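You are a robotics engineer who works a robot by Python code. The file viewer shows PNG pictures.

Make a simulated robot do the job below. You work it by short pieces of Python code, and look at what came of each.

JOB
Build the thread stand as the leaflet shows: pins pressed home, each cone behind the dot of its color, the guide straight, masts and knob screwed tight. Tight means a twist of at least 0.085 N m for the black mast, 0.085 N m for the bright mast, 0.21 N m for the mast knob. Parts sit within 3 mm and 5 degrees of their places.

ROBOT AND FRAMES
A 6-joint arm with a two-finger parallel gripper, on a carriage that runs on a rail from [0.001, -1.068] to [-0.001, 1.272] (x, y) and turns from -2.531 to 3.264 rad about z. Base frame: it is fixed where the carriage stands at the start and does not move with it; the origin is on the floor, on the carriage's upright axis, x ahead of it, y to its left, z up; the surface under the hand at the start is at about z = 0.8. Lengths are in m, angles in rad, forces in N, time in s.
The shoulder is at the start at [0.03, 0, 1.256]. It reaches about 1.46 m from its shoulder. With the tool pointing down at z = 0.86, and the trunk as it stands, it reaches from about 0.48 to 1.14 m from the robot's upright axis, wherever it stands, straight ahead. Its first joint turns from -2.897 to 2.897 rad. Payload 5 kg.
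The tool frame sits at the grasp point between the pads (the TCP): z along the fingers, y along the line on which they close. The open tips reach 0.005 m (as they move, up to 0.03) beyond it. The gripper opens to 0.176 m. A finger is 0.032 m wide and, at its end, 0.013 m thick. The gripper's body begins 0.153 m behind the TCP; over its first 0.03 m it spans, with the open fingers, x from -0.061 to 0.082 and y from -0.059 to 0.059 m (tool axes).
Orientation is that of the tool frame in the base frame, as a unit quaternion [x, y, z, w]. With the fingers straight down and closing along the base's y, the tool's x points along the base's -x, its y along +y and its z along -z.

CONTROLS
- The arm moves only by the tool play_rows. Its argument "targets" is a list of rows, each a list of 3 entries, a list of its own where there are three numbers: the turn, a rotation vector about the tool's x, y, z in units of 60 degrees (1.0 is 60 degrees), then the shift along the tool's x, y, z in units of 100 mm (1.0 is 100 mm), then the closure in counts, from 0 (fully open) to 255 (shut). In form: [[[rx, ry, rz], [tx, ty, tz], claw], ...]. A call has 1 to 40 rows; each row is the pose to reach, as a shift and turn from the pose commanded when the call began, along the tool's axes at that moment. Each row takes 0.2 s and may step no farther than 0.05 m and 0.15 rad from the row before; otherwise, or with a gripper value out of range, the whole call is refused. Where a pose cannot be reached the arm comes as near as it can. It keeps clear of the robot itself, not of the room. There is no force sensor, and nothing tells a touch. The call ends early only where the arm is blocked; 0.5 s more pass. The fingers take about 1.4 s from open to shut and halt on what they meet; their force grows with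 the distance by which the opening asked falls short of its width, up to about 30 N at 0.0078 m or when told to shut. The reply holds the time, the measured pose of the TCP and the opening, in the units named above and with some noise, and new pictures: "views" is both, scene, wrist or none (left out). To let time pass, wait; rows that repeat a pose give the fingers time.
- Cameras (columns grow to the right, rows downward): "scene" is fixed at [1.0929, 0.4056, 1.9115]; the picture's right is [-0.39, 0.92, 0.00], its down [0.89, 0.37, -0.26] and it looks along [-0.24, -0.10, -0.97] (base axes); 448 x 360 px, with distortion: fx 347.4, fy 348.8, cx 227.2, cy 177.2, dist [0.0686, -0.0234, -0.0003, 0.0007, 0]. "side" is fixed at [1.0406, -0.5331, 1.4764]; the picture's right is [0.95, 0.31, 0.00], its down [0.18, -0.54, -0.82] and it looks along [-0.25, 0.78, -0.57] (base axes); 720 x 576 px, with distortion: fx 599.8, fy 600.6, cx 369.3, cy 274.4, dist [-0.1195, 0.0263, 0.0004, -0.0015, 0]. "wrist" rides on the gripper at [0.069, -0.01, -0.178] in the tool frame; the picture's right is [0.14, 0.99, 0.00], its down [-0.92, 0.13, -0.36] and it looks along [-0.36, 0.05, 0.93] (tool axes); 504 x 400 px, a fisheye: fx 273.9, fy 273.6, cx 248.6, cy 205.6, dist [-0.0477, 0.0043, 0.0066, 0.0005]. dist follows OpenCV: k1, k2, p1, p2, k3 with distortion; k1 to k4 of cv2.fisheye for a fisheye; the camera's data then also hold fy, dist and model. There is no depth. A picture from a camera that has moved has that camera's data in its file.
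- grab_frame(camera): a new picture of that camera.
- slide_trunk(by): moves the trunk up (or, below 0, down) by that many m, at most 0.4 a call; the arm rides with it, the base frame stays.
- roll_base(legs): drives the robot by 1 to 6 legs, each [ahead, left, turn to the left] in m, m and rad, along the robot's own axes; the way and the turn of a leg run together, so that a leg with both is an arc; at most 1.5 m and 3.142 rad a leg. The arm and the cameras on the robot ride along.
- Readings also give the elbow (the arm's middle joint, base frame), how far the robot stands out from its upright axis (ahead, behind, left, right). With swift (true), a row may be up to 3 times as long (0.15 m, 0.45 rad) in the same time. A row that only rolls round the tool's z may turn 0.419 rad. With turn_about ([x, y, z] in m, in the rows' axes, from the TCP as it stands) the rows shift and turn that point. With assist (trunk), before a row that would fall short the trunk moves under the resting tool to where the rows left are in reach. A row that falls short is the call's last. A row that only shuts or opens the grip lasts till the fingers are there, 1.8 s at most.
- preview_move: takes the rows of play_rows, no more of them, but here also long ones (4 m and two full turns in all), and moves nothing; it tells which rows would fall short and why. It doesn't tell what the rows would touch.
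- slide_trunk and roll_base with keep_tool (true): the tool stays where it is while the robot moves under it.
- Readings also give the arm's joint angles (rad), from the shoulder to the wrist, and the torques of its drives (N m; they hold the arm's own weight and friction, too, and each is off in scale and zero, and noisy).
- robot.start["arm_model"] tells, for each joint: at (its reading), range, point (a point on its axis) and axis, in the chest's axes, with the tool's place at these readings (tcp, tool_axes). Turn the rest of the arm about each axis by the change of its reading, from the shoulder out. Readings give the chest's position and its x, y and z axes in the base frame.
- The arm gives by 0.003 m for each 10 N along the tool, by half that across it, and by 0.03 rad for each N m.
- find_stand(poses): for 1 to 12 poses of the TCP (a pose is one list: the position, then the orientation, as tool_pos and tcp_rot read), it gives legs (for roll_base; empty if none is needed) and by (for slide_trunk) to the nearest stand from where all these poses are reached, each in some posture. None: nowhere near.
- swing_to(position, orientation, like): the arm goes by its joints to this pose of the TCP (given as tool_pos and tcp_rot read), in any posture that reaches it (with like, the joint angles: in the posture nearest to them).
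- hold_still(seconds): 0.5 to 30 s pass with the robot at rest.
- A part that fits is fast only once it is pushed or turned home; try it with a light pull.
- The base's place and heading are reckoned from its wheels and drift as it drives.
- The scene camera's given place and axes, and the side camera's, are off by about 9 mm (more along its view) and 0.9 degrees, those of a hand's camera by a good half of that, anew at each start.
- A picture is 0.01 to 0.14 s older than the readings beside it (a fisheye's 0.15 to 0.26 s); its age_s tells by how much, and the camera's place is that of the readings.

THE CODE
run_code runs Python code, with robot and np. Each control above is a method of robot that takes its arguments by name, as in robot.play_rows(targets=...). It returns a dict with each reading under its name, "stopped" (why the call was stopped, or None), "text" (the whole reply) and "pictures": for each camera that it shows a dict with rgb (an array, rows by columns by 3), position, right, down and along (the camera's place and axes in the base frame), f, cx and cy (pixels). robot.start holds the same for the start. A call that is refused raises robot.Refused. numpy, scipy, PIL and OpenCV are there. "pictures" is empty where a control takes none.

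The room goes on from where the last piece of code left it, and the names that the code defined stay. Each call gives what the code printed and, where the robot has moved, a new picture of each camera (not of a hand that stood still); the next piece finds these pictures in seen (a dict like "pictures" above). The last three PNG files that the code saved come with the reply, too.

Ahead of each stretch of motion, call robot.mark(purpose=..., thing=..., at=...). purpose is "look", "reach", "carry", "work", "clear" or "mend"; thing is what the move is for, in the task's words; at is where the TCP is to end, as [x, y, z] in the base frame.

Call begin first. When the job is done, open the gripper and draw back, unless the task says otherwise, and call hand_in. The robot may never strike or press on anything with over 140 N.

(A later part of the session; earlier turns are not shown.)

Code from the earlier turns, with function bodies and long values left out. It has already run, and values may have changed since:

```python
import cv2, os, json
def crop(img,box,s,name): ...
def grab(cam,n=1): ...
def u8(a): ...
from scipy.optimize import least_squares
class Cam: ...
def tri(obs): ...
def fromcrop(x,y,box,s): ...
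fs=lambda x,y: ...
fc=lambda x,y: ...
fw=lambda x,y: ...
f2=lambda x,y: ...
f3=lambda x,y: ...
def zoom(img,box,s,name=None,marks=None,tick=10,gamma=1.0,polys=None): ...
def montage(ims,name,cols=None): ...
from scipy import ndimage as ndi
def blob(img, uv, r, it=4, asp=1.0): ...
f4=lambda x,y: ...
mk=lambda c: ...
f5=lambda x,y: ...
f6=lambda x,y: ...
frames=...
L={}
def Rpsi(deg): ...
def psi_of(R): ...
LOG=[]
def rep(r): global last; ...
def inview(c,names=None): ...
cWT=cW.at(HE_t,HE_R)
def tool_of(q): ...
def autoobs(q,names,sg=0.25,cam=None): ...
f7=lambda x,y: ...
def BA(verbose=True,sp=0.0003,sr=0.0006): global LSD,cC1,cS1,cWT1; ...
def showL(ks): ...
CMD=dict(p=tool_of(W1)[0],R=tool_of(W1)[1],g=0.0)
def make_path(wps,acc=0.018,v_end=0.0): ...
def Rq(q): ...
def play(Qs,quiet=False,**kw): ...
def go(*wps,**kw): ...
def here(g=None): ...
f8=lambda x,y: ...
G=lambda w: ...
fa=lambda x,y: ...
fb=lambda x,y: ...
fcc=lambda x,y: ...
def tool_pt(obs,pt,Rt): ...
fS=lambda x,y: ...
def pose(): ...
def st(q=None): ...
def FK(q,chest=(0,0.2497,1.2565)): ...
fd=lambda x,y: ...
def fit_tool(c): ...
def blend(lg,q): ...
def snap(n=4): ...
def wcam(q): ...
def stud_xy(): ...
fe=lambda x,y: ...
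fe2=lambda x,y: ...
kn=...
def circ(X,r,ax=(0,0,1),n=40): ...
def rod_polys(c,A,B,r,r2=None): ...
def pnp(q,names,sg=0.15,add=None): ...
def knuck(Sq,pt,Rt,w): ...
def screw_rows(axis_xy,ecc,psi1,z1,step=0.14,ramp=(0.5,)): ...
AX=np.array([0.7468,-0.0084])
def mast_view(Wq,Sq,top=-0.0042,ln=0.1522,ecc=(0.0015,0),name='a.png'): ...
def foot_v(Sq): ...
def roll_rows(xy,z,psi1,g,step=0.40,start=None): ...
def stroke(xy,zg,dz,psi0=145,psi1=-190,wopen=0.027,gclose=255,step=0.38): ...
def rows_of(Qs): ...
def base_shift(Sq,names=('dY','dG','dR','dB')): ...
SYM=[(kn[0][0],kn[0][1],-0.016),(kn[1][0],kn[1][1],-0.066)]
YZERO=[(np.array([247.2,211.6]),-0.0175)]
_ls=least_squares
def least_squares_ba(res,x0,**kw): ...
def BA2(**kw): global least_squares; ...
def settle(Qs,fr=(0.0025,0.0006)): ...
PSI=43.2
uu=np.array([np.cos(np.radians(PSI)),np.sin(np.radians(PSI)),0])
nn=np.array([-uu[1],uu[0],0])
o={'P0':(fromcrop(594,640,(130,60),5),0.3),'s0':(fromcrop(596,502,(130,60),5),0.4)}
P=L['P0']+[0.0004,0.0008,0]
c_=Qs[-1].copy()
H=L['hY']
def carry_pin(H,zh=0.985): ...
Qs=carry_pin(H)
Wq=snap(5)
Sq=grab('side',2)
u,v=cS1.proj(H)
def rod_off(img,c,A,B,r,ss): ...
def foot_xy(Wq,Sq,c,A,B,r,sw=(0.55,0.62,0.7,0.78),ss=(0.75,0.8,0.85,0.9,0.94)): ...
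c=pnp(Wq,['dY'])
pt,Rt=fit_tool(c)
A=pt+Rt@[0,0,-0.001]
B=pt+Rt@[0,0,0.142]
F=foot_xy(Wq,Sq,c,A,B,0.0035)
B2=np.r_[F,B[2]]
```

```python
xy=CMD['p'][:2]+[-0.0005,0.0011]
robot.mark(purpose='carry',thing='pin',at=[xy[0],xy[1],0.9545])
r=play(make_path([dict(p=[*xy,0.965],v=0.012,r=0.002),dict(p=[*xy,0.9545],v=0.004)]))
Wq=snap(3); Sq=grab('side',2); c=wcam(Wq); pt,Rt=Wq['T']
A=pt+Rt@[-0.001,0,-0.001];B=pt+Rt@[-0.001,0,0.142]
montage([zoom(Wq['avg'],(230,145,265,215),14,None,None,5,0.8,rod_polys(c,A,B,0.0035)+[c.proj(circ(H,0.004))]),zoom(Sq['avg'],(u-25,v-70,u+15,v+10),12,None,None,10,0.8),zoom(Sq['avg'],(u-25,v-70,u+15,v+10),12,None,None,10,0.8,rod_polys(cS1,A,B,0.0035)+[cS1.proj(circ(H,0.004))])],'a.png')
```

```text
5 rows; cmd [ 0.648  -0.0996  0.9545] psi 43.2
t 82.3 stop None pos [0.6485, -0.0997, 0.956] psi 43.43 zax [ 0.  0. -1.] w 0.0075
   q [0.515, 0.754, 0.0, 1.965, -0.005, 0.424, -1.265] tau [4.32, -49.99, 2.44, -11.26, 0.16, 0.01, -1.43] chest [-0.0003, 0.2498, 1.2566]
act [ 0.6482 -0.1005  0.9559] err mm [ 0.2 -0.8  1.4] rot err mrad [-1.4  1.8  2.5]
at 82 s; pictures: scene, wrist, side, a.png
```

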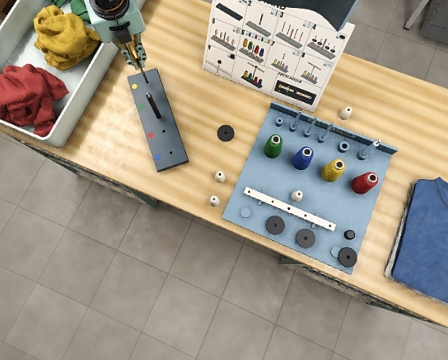

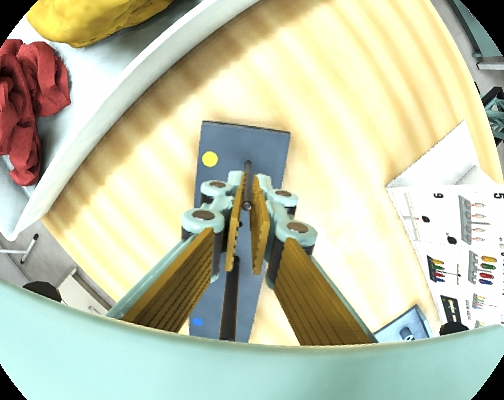

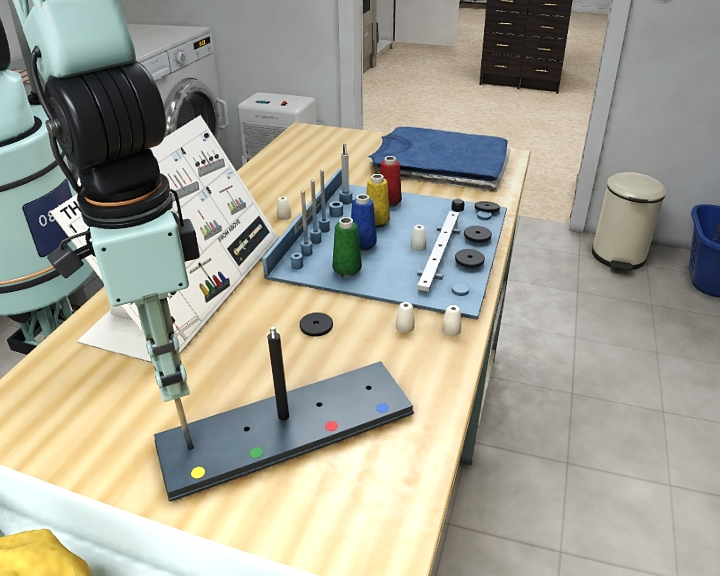

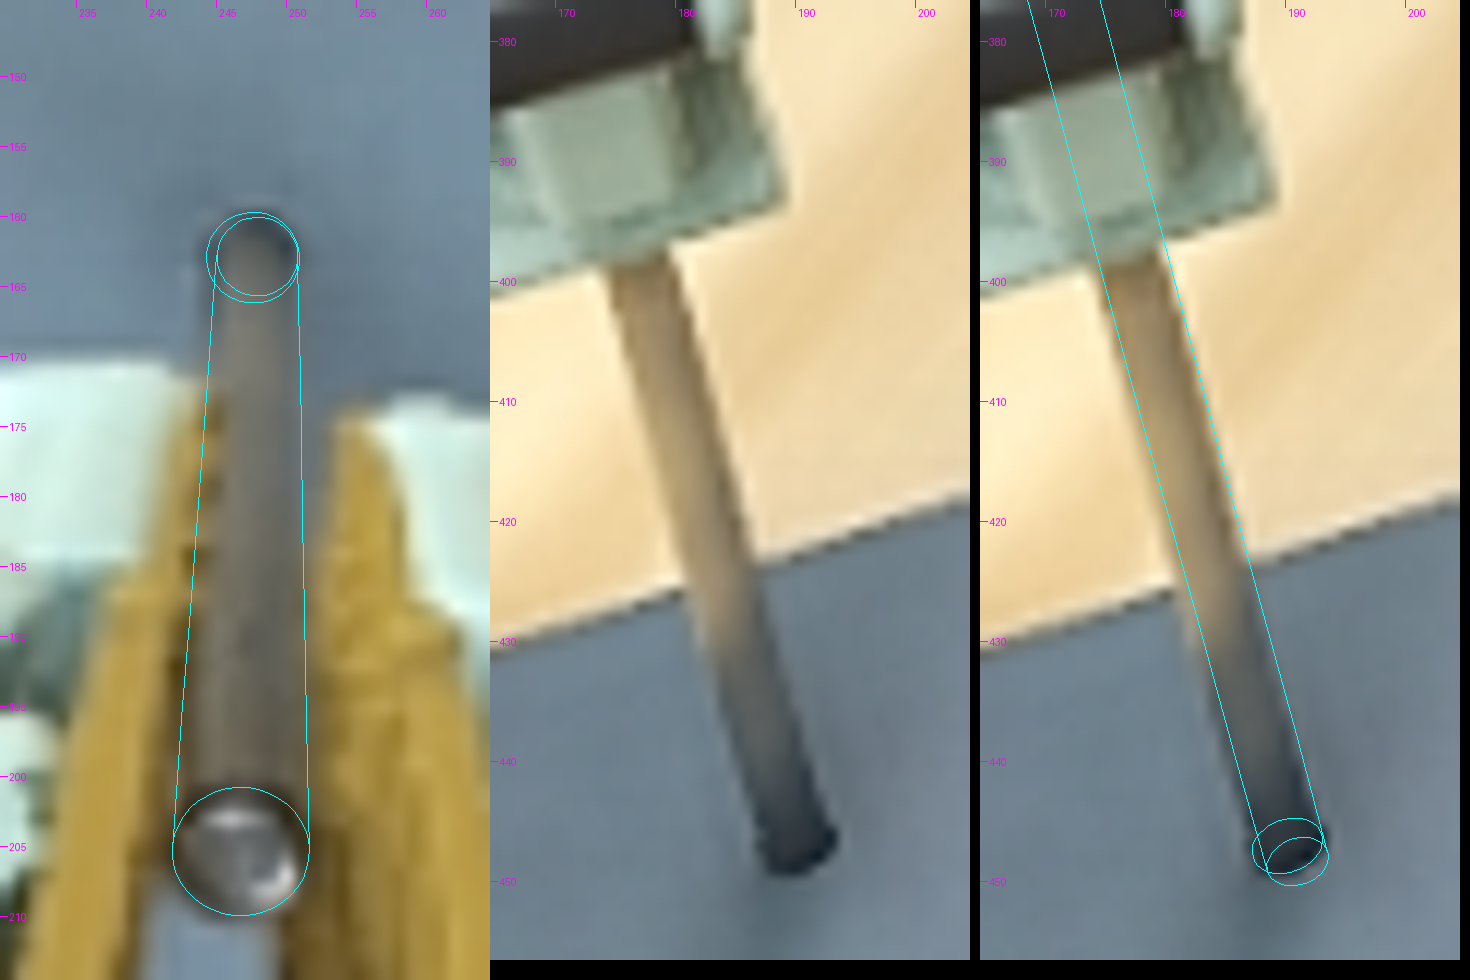

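```python
def zrows(z1,step=0.003,tail=True):
    a=here(); n=max(1,int(np.ceil(abs(z1-a[2])/step))); out=[]
    for t in np.linspace(0,1,n+1)[1:]:
        b=a.copy(); b[2]=a[2]+(z1-a[2])*t; out.append(b)
    return np.array(out)
def pin_top(Wq): return blob(Wq['avg'],np.array([246.6,205.4]),6.5)
def zinfo():
    lg=LOG[-1]; f=FK(lg['joint angles'])[0]; print('   FK',f,'z err FK %.1f read %.1f'%((f[2]-CMD['p'][2])*1000,(lg['tool_pos'][2]-CMD['p'][2])*1000))
robot.mark(purpose='work',thing='pin',at=[*CMD['p'][:2],0.942])
r=play(zrows(0.942)); zinfo(); Wp=snap(2)
montage([zoom(Wq['avg'],(230,145,265,225),12,None,None,5,0.8),zoom(Wp['avg'],(230,145,265,225),12,None,None,5,0.8)],'a.png')
```

```text
5 rows; cmd [ 0.648  -0.0996  0.942 ] psi 43.2
t 83.6 stop None pos [0.6505, -0.1018, 0.9463] psi 43.43 zax [-0.0026  0.0011 -1.    ] w 0.0075
   q [0.515, 0.768, 0.0, 1.96, -0.003, 0.415, -1.267] tau [4.1, -46.58, 2.85, -10.15, 0.3, -0.24, -1.34] chest [-0.0005, 0.2499, 1.2566]
   FK [ 0.6507 -0.102   0.9468] z err FK 4.8 read 4.3
act [ 0.6502 -0.1017  0.9465] err mm [ 2.2 -2.1  4.5] rot err mrad [-0.1  2.3  2.1]
at 84 s; pictures: scene, wrist, side, a.png
```

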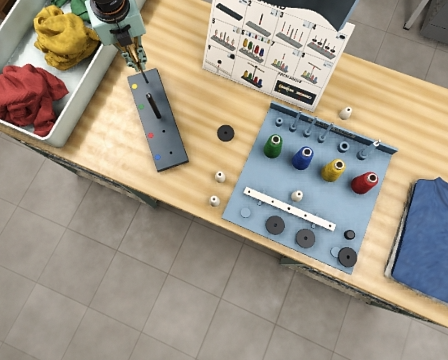

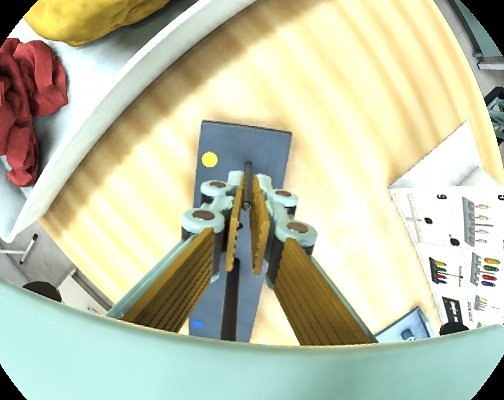

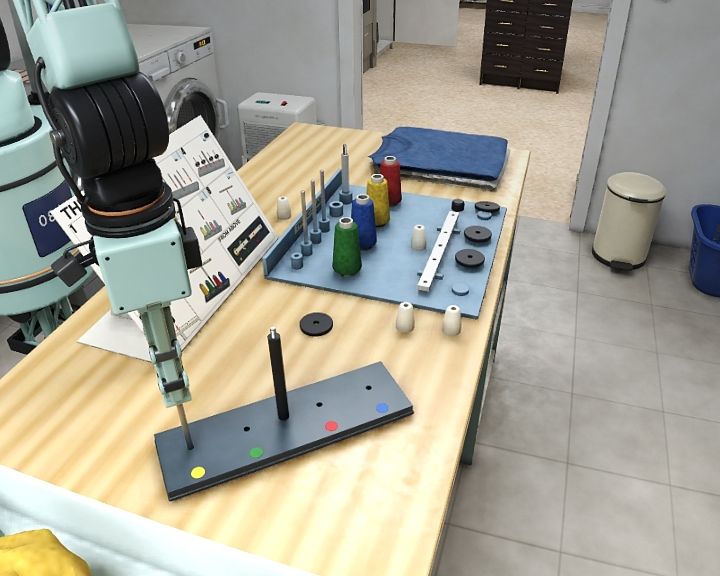

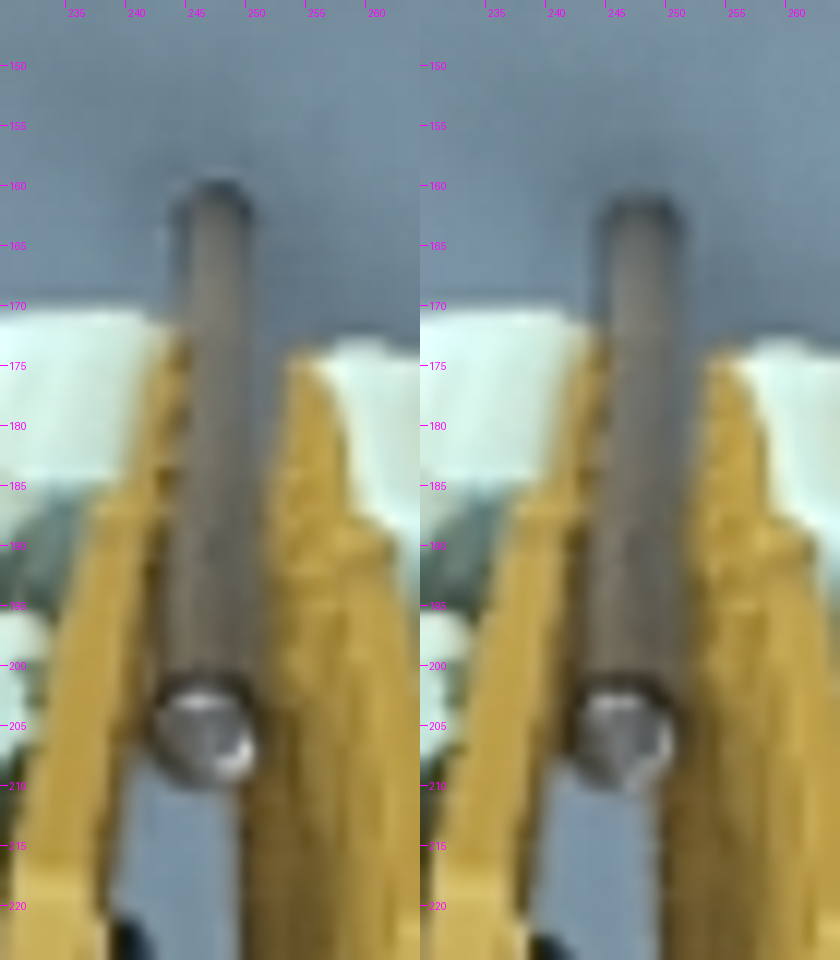

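```python
a=here(); Qs=zrows(0.935,0.0025); 
for i,q in enumerate(Qs): q[:2]+=np.array([-0.0028,0.0022])*(i+1)/len(Qs)
r=play(Qs); zinfo(); Wp2=snap(2); Sp=grab('side',2)
montage([zoom(Wp['avg'],(230,145,265,225),12,None,None,5,0.8),zoom(Wp2['avg'],(230,145,265,225),12,None,None,5,0.8)],'a.png')
print(base_shift(Sp))
```

```text
3 rows; cmd [ 0.6452 -0.0974  0.935 ] psi 43.2
t 84.6 stop None pos [0.6478, -0.0984, 0.9461] psi 43.43 zax [ 0.0052 -0.0022 -1.    ] w 0.0075
   q [0.515, 0.766, 0.0, 1.976, -0.002, 0.394, -1.271] tau [4.08, -37.05, 2.48, -6.9, 0.16, 0.35, -1.22] chest [-0.0005, 0.2507, 1.2568]
   FK [ 0.647  -0.0997  0.9446] z err FK 9.6 read 11.1
act [ 0.6471 -0.0993  0.9449] err mm [ 1.8 -1.8  9.9] rot err mrad [-3.7 -4.8  3.8]
[[-0.0, 0.01], [0.05, 0.05], [-0.01, 0.0], [-0.01, 0.0]]
at 85 s; pictures: scene, wrist, side, a.png
```

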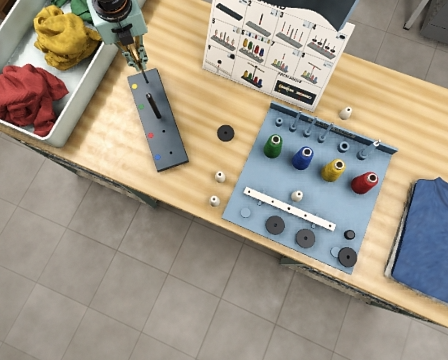

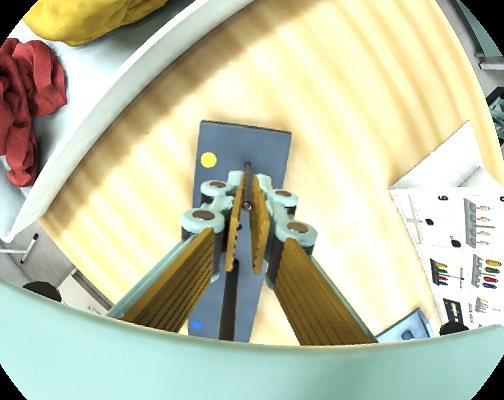

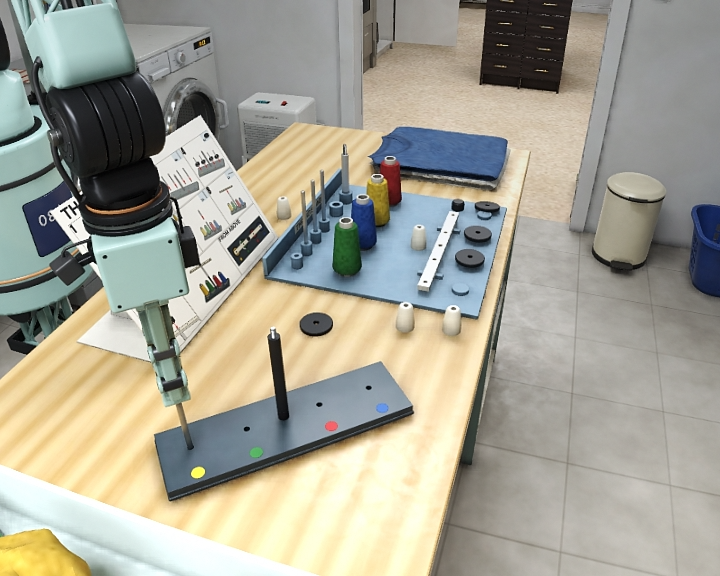

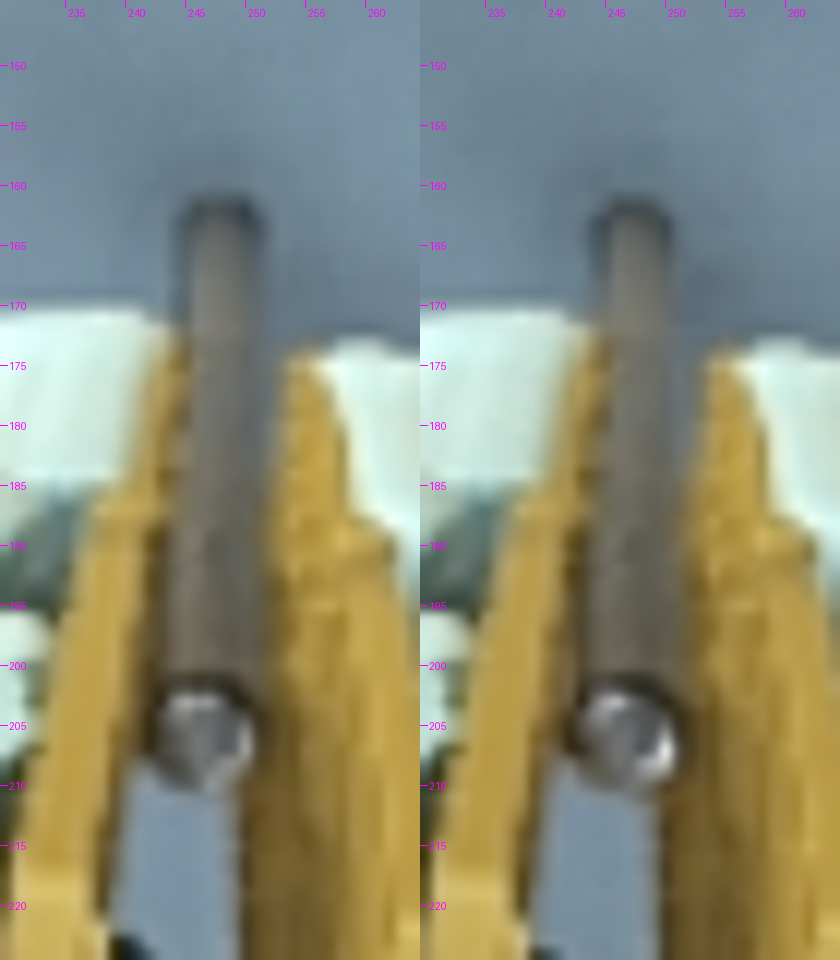

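```python
a=here(); b=a.copy(); b[:3]=[0.6482,-0.1000,0.9455]; c_=b.copy(); c_[2]=0.949
r=play(np.array([(a+b)/2,b,c_])); zinfo(); Wp3=snap(2); Sp3=grab('side',2)
def shift(a,b,box):
    x0,y0,x1,y1=box; A=a.mean(2)[y0:y1,x0:x1].astype(np.float32); B=b.mean(2).astype(np.float32)
    M=np.float32([[1,0,x0],[0,1,y0]]); cc,M=cv2.findTransformECC(A,B,M,cv2.MOTION_TRANSLATION,(3,100,1e-6),None,1); return M[:,2]-[x0,y0],cc
print(shift(Sp['avg'],Sp3['avg'],(155,372,184,398)),base_shift(Sp3))
```

```text
3 rows; cmd [ 0.6482 -0.1     0.949 ] psi 43.2
t 85.4 stop None pos [0.6494, -0.1011, 0.9463] psi 43.33 zax [-0.0071  0.0015 -1.    ] w 0.0075
   q [0.515, 0.768, 0.0, 1.962, -0.003, 0.419, -1.267] tau [3.97, -56.3, 2.56, -12.54, 0.16, -0.14, -1.45] chest [0.0001, 0.2495, 1.2565]
   FK [ 0.6482 -0.1006  0.9463] z err FK -2.7 read -2.7
act [ 0.6488 -0.1006  0.9465] err mm [ 0.6 -0.6 -2.5] rot err mrad [1.8 6.7 1.4]
(array([0.6848, 1.201 ]), 0.9899298486935003) [[0.0, 0.0], [0.06, 0.05], [-0.01, 0.0], [-0.01, -0.0]]
at 85 s; pictures: scene, wrist, side
```

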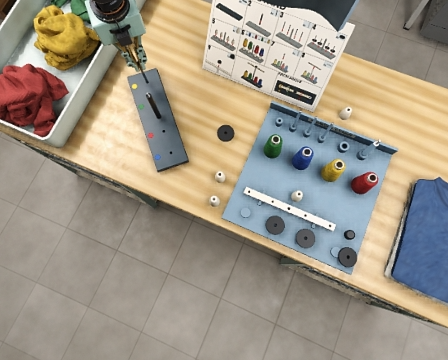

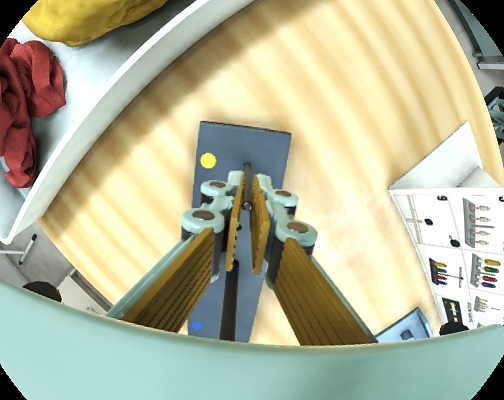

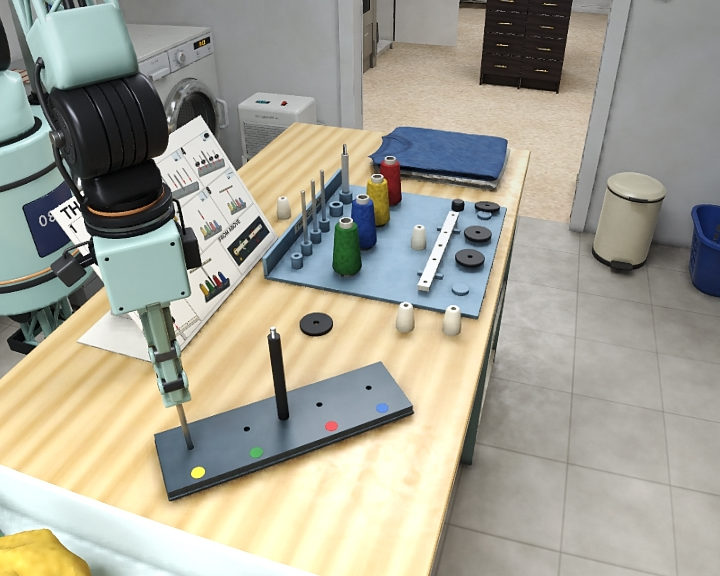

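```python
def fetch_pin(k,H):
    x,y=CMD['p'][:2]; P=L[k]+[0.0004,0.0006,0]
    robot.mark(purpose='clear',thing='pin',at=[x,y,1.0])
    a=here(); a[2]=0.9465; b=a.copy(); b[6]=G(0.022); play([a,b],quiet=True)
    robot.mark(purpose='reach',thing='pin',at=[P[0],P[1],0.947])
    m=np.array([x,y,0])+0.07*nn
    Qs=make_path([dict(p=[x,y,1.005],r=0.015),dict(p=[m[0],m[1],1.008],r=0.04),dict(p=[P[0],P[1],1.005],r=0.018),dict(p=[P[0],P[1],0.947],v=0.02)]); c_=Qs[-1].copy(); c_[6]=255
    r=play(np.vstack([Qs,c_]))
    if not 0.005<r['gripper_width']<0.009: raise RuntimeError('grip')
    robot.mark(purpose='carry',thing='pin',at=[H[0],H[1],0.985])
    return play(carry_pin(H))
def look_pin(H,dots):
    global Wq,Sq
    Wq=snap(5); Sq=grab('side',2); c=pnp(Wq,dots); pt,Rt=fit_tool(c)
    A=pt+Rt@[0,0,-0.001];B=pt+Rt@[0,0,0.142]
    F=foot_xy(Wq,Sq,c,A,B,0.0035,sw=(0.7,0.75,0.8,0.85,0.9)); print('model foot',B,'foot',F,'miss mm',(H[:2]-F)*1000); B2=np.r_[F,B[2]]; u,v=cS1.proj(H)
    montage([zoom(Wq['avg'],(230,145,265,215),14,None,None,5,0.8),zoom(Wq['avg'],(230,145,265,215),14,None,None,5,0.8,rod_polys(c,A,B2,0.0035)+[c.proj(circ(H,0.004))]),zoom(Sq['avg'],(u-25,v-70,u+15,v+10),12,None,None,10,0.8,rod_polys(cS1,A,B2,0.0035)+[cS1.proj(circ(H,0.004))])],'a.png')
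    return H[:2]-F
H=L['hG']; fetch_pin('P1',H); miss=look_pin(H,['dY','dG'])
```

```text
18 rows; cmd [0.605  0.4223 0.947 ] psi 43.2
t 90.8 stop None pos [0.6042, 0.4207, 0.9467] psi 43.33 zax [ 0.0019  0.0007 -1.    ] w 0.0077
   q [-0.288, 0.691, 0.0, 2.224, -0.007, 0.227, -0.461] tau [4.44, -45.32, 2.48, -9.21, 0.17, -0.02, -1.34] chest [-0.0001, 0.2497, 1.2567]
17 rows; cmd [ 0.707 -0.046  0.985] psi 43.2
t 94.4 stop None pos [0.7075, -0.0457, 0.9857] psi 43.33 zax [ 0.0026 -0.0011 -1.    ] w 0.0077
   q [0.412, 0.735, 0.0, 1.895, -0.003, 0.508, -1.166] tau [3.78, -51.72, 2.63, -12.67, 0.13, 0.0, -1.35] chest [0.0, 0.2497, 1.2567]
act [ 0.7073 -0.0465  0.9867] err mm [ 0.3 -0.5  1.7] rot err mrad [-2.7 -2.6  1.9]
pnp [-1.4 -0.5  0.3 -0.3  0.4 -0. ] res [0.11 0.06]
wrist off/width [[-0.3, 7.9], [-0.4, 8.0], [-0.4, 8.2], [-0.4, 8.0], [-0.0, 6.8]] 
side [[-2.5, 7.6], [-2.5, 7.4], [-2.3, 7.9], [-2.5, 7.7], [-2.4, 7.7]]
model foot [ 0.7061 -0.0474  0.845 ] foot [ 0.7079 -0.0458] miss mm [-0.9357 -0.1226]
at 94 s; pictures: scene, wrist, side, a.png
```

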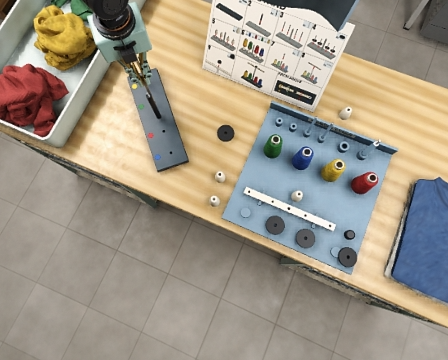

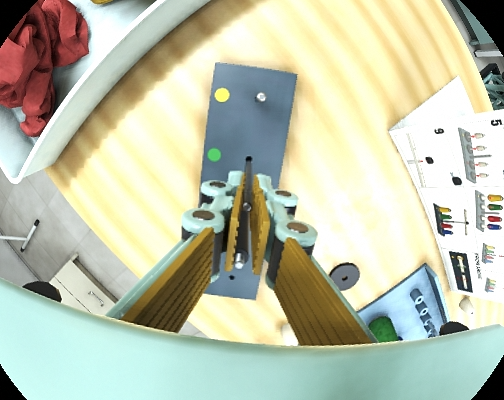

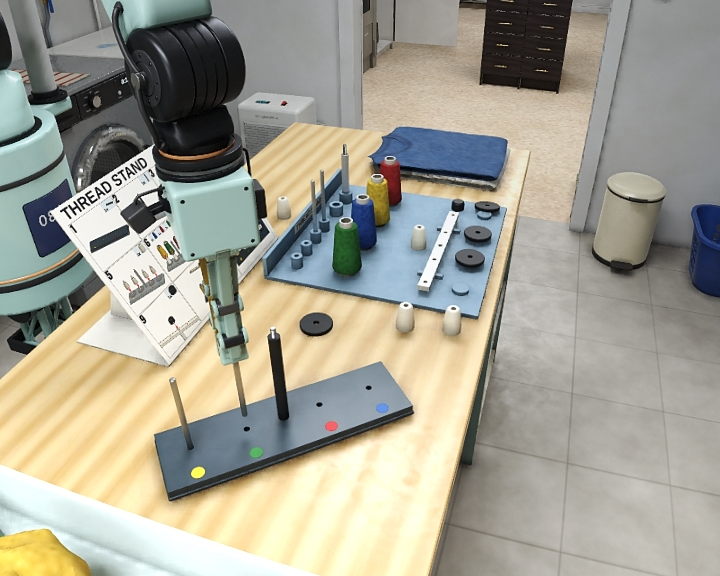

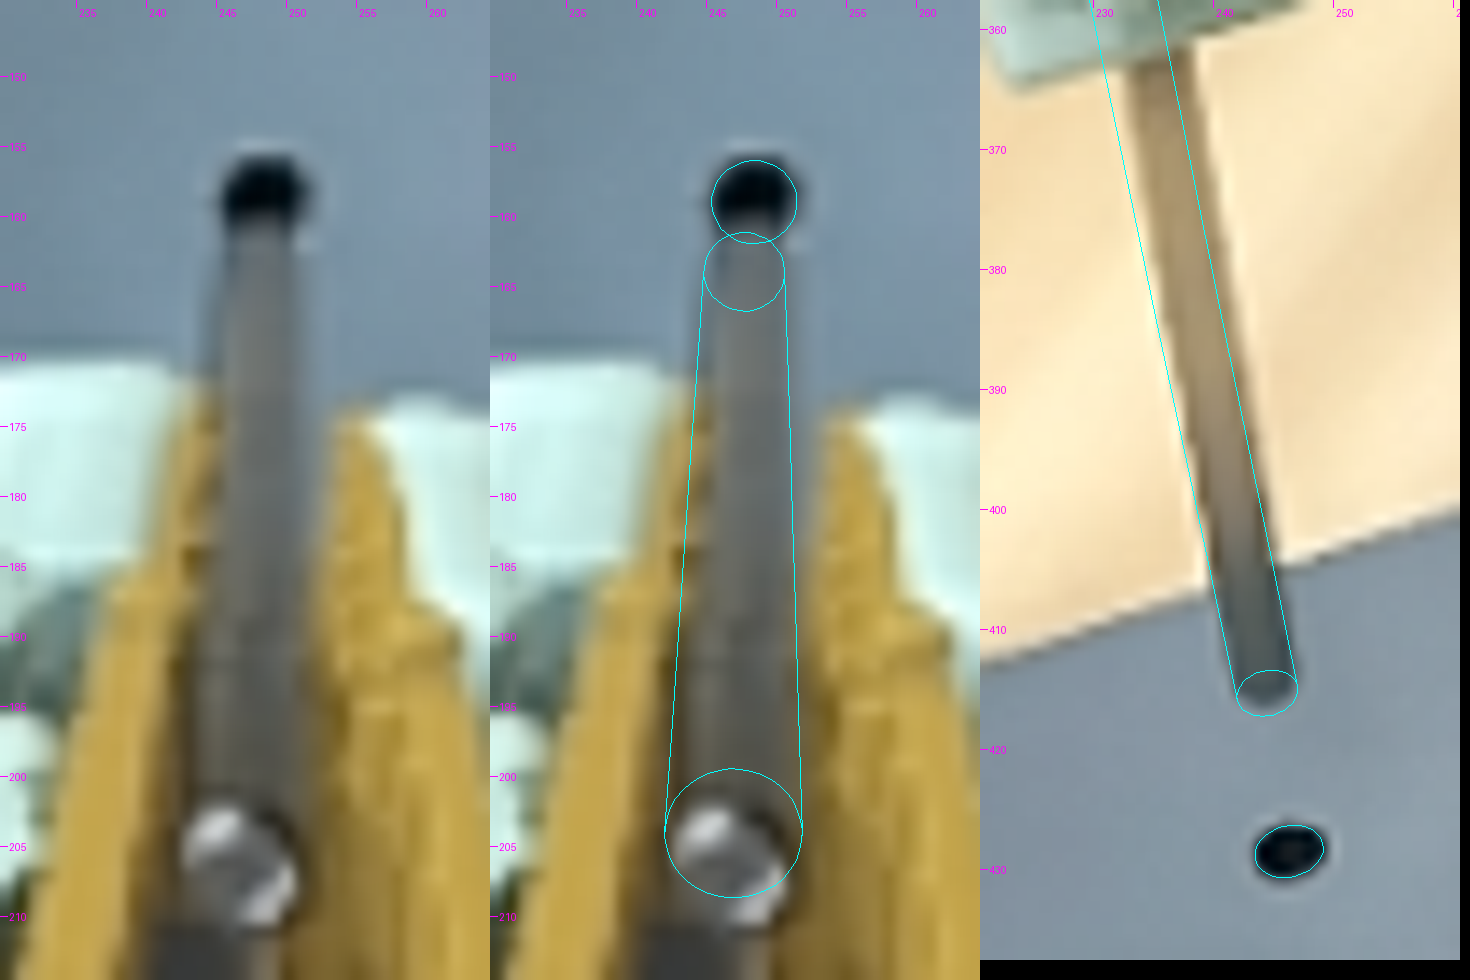

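```python
def insert_pin(H,miss):
    xy=CMD['p'][:2]+0.8*miss; rad=H[:2]-[0.03,0.25]; rad/=np.linalg.norm(rad)
    robot.mark(purpose='carry',thing='pin',at=[xy[0],xy[1],0.953])
    play(make_path([dict(p=[*xy,0.965],v=0.012,r=0.002),dict(p=[*xy,0.953],v=0.004)])); zinfo()
    if FK(LOG[-1]['joint angles'])[0][2]-0.953>0.004: raise RuntimeError('not entered')
    robot.mark(purpose='work',thing='pin',at=[xy[0],xy[1],0.946])
    Qs=zrows(0.935,0.003)
    for q in Qs: q[:2]-=rad*0.0022*np.clip((0.946-q[2])/0.011,0,1)
    play(Qs); zinfo()
    a=here(); b=a.copy(); b[:3]=[*xy,0.9455]; c_=b.copy(); c_[2]=0.949
    play(np.array([(a+b)/2,b,c_])); zinfo(); print(base_shift(grab('side',1)))
insert_pin(H,miss)
```

```text
5 rows; cmd [ 0.7062 -0.0461  0.953 ] psi 43.2
t 95.6 stop None pos [0.7078, -0.0463, 0.9543] psi 43.28 zax [-0.0007  0.0019 -1.    ] w 0.0077
   q [0.414, 0.778, 0.0, 1.897, -0.002, 0.468, -1.166] tau [4.67, -51.48, 2.15, -11.72, 0.26, -0.2, -1.34] chest [-0.0001, 0.2497, 1.2568]
   FK [ 0.7067 -0.0479  0.9547] z err FK 1.7 read 1.3
6 rows; cmd [ 0.7042 -0.0452  0.935 ] psi 43.2
t 97.1 stop None pos [0.7061, -0.0467, 0.9445] psi 43.28 zax [ 0.0033 -0.003  -1.    ] w 0.0077
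   q [0.414, 0.791, 0.0, 1.906, 0.002, 0.442, -1.171] tau [3.88, -40.13, 2.46, -8.23, 0.09, 0.08, -1.3] chest [-0.0004, 0.2504, 1.2573]
   FK [ 0.7051 -0.0466  0.9429] z err FK 7.9 read 9.5
3 rows; cmd [ 0.7062 -0.0461  0.949 ] psi 43.2
t 98.0 stop None pos [0.7069, -0.0461, 0.9475] psi 43.43 zax [ 0.0033 -0.003  -1.    ] w 0.0077
   q [0.414, 0.787, 0.0, 1.902, -0.002, 0.45, -1.169] tau [3.79, -58.33, 2.14, -13.62, -0.03, -0.14, -1.13] chest [0.0003, 0.2492, 1.2558]
   FK [ 0.7063 -0.0478  0.9468] z err FK -2.2 read -1.5
[[-0.0, -0.01], [-0.01, 0.02], [-0.01, 0.0], [0.01, -0.01]]
at 98 s; pictures: scene, wrist, side
```

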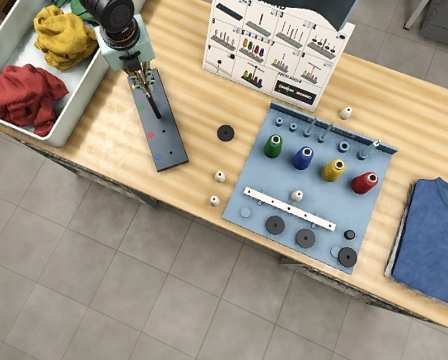

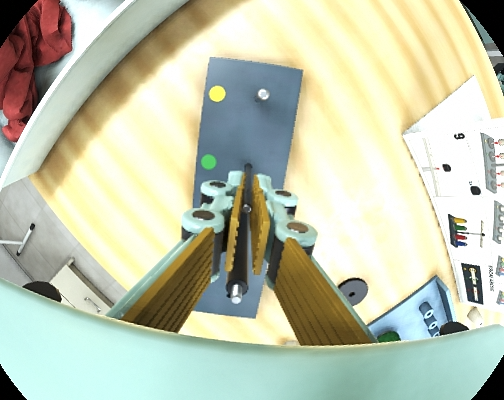

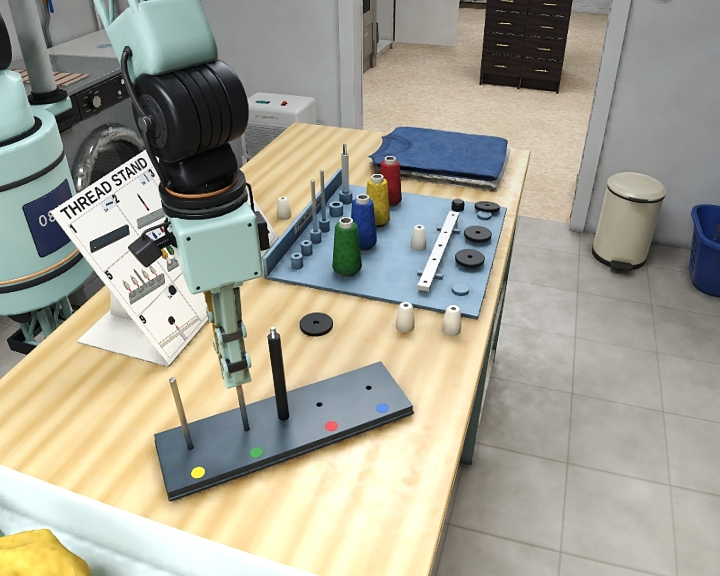

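```python
H=L['hR']; fetch_pin('P2',H); miss=look_pin(H,['dY','dG','dR'])
```

```text
18 rows; cmd [0.6048 0.4726 0.947 ] psi 43.2
t 103.3 stop None pos [0.6041, 0.4717, 0.9459] psi 43.33 zax [-0.0037 -0.0015 -1.    ] w 0.0074
   q [-0.367, 0.703, 0.0, 2.185, 0.0, 0.257, -0.389] tau [3.98, -46.0, 2.46, -9.06, 0.2, 0.08, -1.35] chest [0.0002, 0.2494, 1.2559]
18 rows; cmd [0.7872 0.0294 0.985 ] psi 43.2
t 107.2 stop None pos [0.7878, 0.031, 0.9863] psi 43.33 zax [-0.0011 -0.0026 -1.    ] w 0.0074
   q [0.283, 0.784, 0.0, 1.768, -0.003, 0.592, -1.037] tau [3.51, -54.91, 2.21, -13.48, 0.08, 0.07, -1.24] chest [0.0003, 0.2494, 1.2559]
act [0.7874 0.0295 0.9861] err mm [0.2 0.1 1.1] rot err mrad [-1.4  2.2  2.8]
pnp [-0.3 -0.7  0.2 -0.4  0.2 -1. ] res [0.05 0.01 0.08]
wrist off/width [[-0.7, 7.2], [-0.7, 7.3], [-0.7, 7.4], [-0.8, 7.6], [-0.8, 7.7]] 
side [[-1.6, 8.0], [-1.4, 8.1], [-1.2, 8.0], [-1.5, 7.8], [-1.5, 7.7]]
model foot [0.7868 0.0285 0.8443] foot [0.7882 0.029 ] miss mm [-0.9945  0.3524]
at 107 s; pictures: scene, wrist, side, a.png
```

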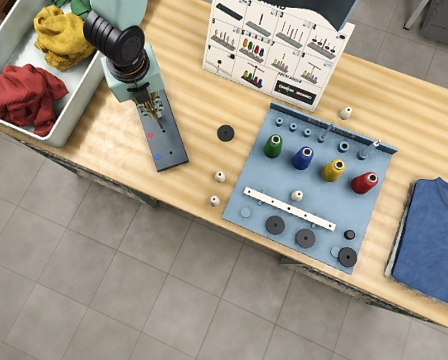

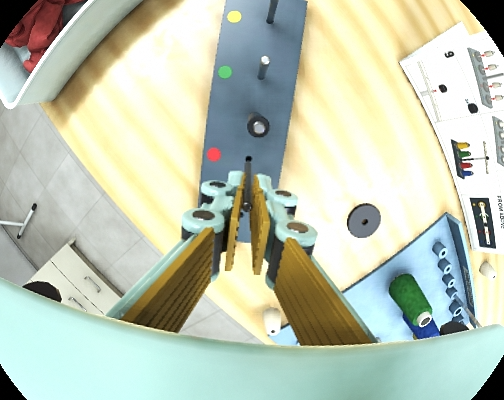

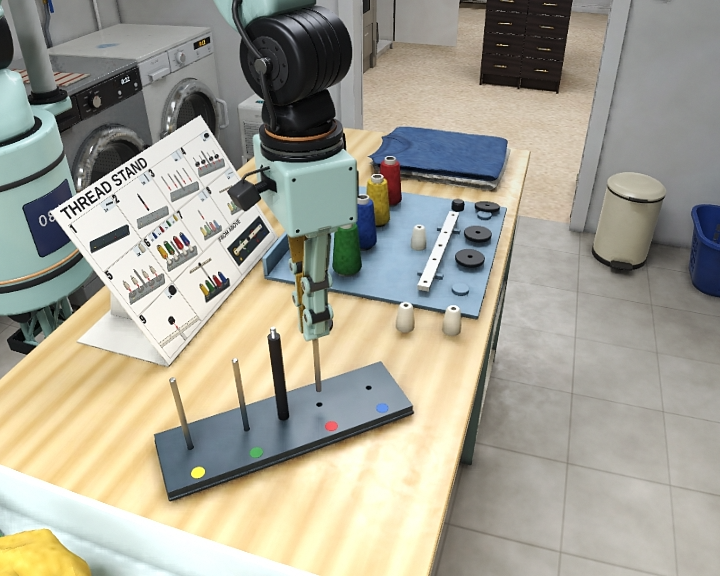

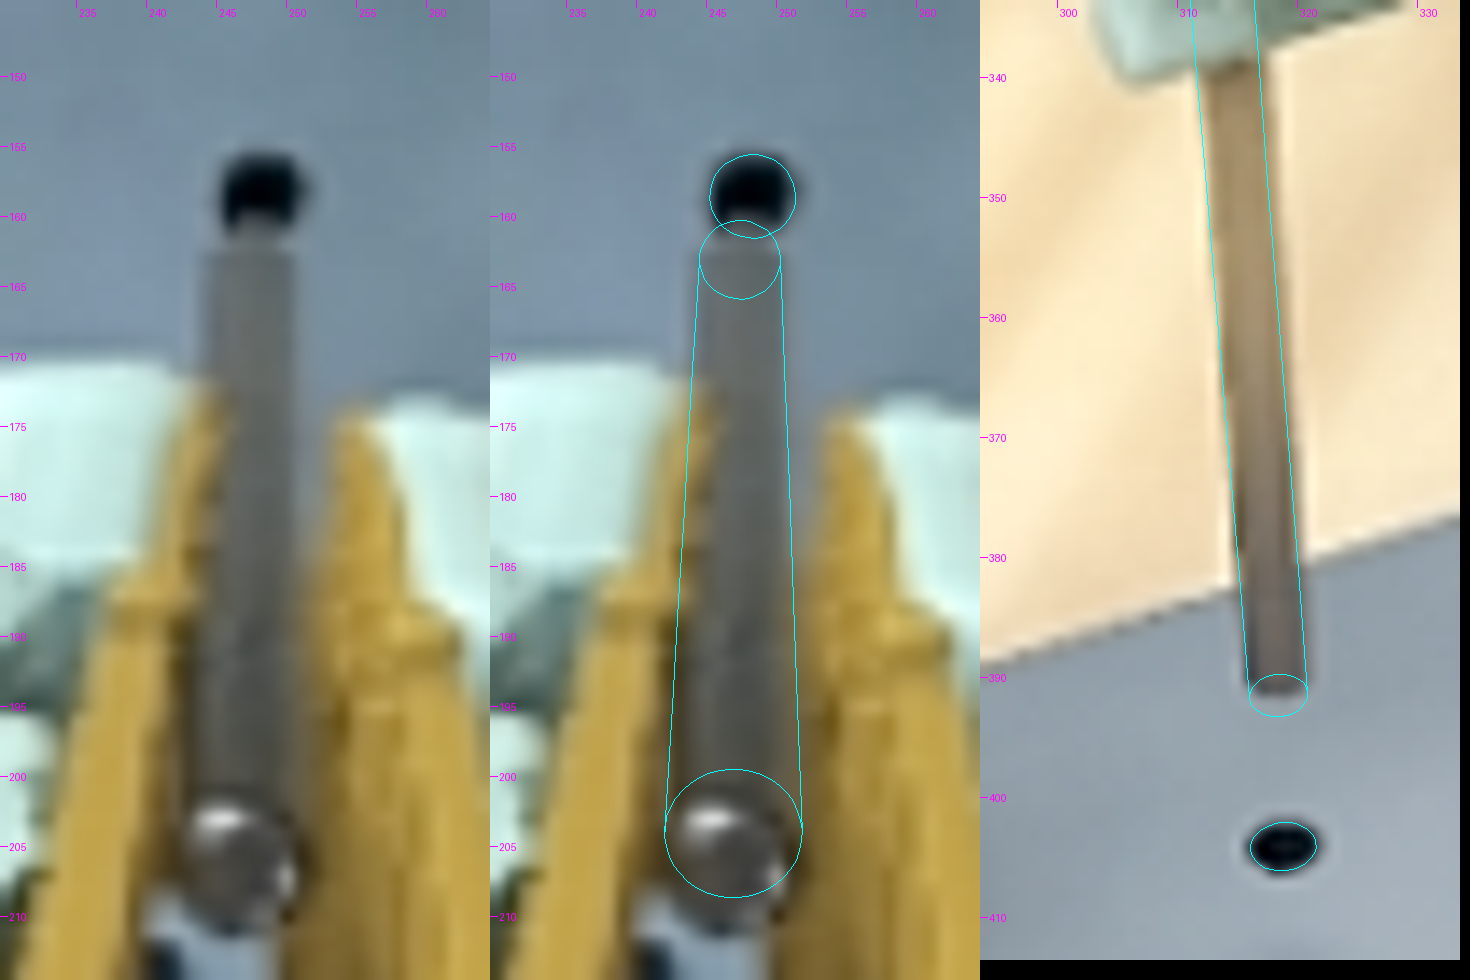

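```python
insert_pin(H,miss)
```

```text
5 rows; cmd [0.7864 0.0297 0.953 ] psi 43.2
t 108.4 stop None pos [0.7885, 0.0298, 0.955] psi 43.33 zax [-0.0037 -0.0015 -1.    ] w 0.0074
   q [0.283, 0.822, 0.0, 1.772, -0.003, 0.552, -1.037] tau [4.19, -54.32, 2.59, -12.28, 0.16, -0.09, -1.26] chest [0.0001, 0.2494, 1.2559]
   FK [0.7868 0.0291 0.9545] z err FK 1.5 read 2.0
6 rows; cmd [0.7843 0.0303 0.935 ] psi 43.2
t 109.8 stop None pos [0.7862, 0.0294, 0.9461] psi 43.43 zax [ 0.0078 -0.0034 -1.    ] w 0.0074
   q [0.284, 0.831, 0.0, 1.784, -0.002, 0.52, -1.037] tau [3.6, -38.77, 2.26, -7.66, 0.14, 0.18, -1.34] chest [-0.0008, 0.2505, 1.2558]
   FK [0.786  0.0287 0.9441] z err FK 9.1 read 11.1
3 rows; cmd [0.7864 0.0297 0.949 ] psi 43.2
t 110.9 stop None pos [0.7874, 0.0308, 0.946] psi 43.43 zax [-0.0011 -0.0026 -1.    ] w 0.0074
   q [0.281, 0.831, 0.0, 1.777, -0.007, 0.534, -1.031] tau [4.14, -62.75, 2.31, -14.62, 0.22, -0.09, -1.35] chest [0.0016, 0.2502, 1.2568]
   FK [0.7867 0.0301 0.946 ] z err FK -3.0 read -3.0
[[-0.0, 0.0], [-0.04, -0.01], [-0.03, -0.0], [-0.02, -0.01]]
at 111 s; pictures: scene, wrist, side
```

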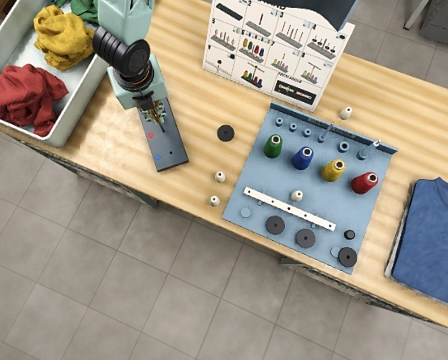

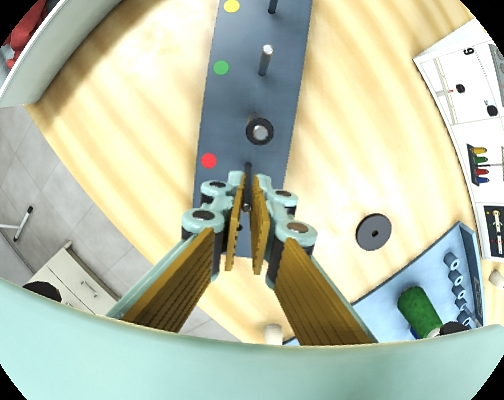

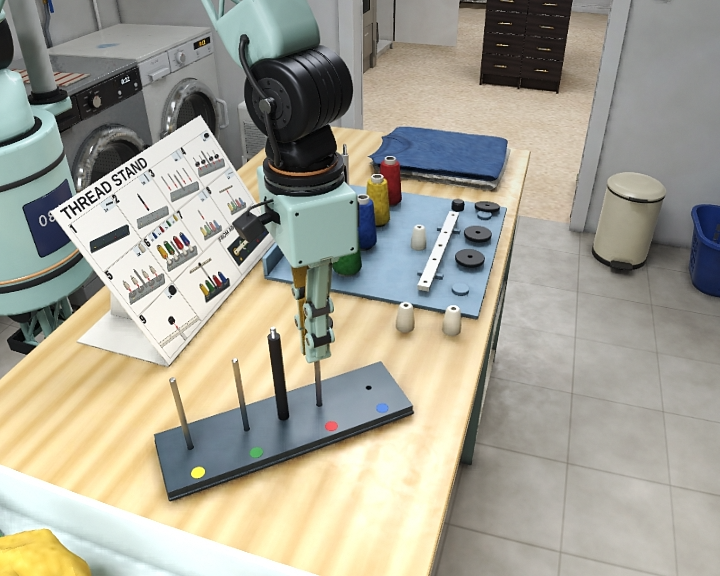

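```python
H=L['hB']; fetch_pin('P3',H); miss=look_pin(H,['dG','dR','dB'])
```

```text
18 rows; cmd [0.6047 0.5225 0.947 ] psi 43.2
t 116.1 stop None pos [0.6047, 0.5212, 0.9483] psi 43.33 zax [-0.0011 -0.0026 -1.    ] w 0.0076
   q [-0.442, 0.712, 0.0, 2.14, -0.01, 0.291, -0.304] tau [3.84, -46.54, 2.03, -9.64, 0.08, -0.14, -1.27] chest [0.0012, 0.2503, 1.2569]
18 rows; cmd [0.8458 0.0842 0.985 ] psi 43.2
t 120.0 stop None pos [0.847, 0.0843, 0.9841] psi 43.33 zax [-0.0011 -0.0026 -1.    ] w 0.0076
   q [0.201, 0.829, 0.0, 1.653, -0.007, 0.66, -0.951] tau [3.74, -57.65, 2.62, -13.94, 0.11, -0.01, -1.3] chest [0.0014, 0.2502, 1.2569]
act [0.8463 0.0829 0.9845] err mm [ 0.5 -1.3 -0.5] rot err mrad [-4.1  1.   1.9]
pnp [-0.3  0.6  1.5 -0.1  0.5  1.3] res [0.14 0.04 0.11]
wrist off/width [[-0.1, 8.3], [-0.1, 8.4], [-0.1, 8.5], [0.4, 7.6], [0.6, 7.4]] 
side [[-1.3, 7.6], [-1.3, 7.6], [-0.6, 6.5], [-0.5, 6.5], [-0.7, 6.9]]
model foot [0.8457 0.0829 0.8439] foot [0.8462 0.0834] miss mm [-0.4811  0.8253]
at 120 s; pictures: scene, wrist, side, a.png
```

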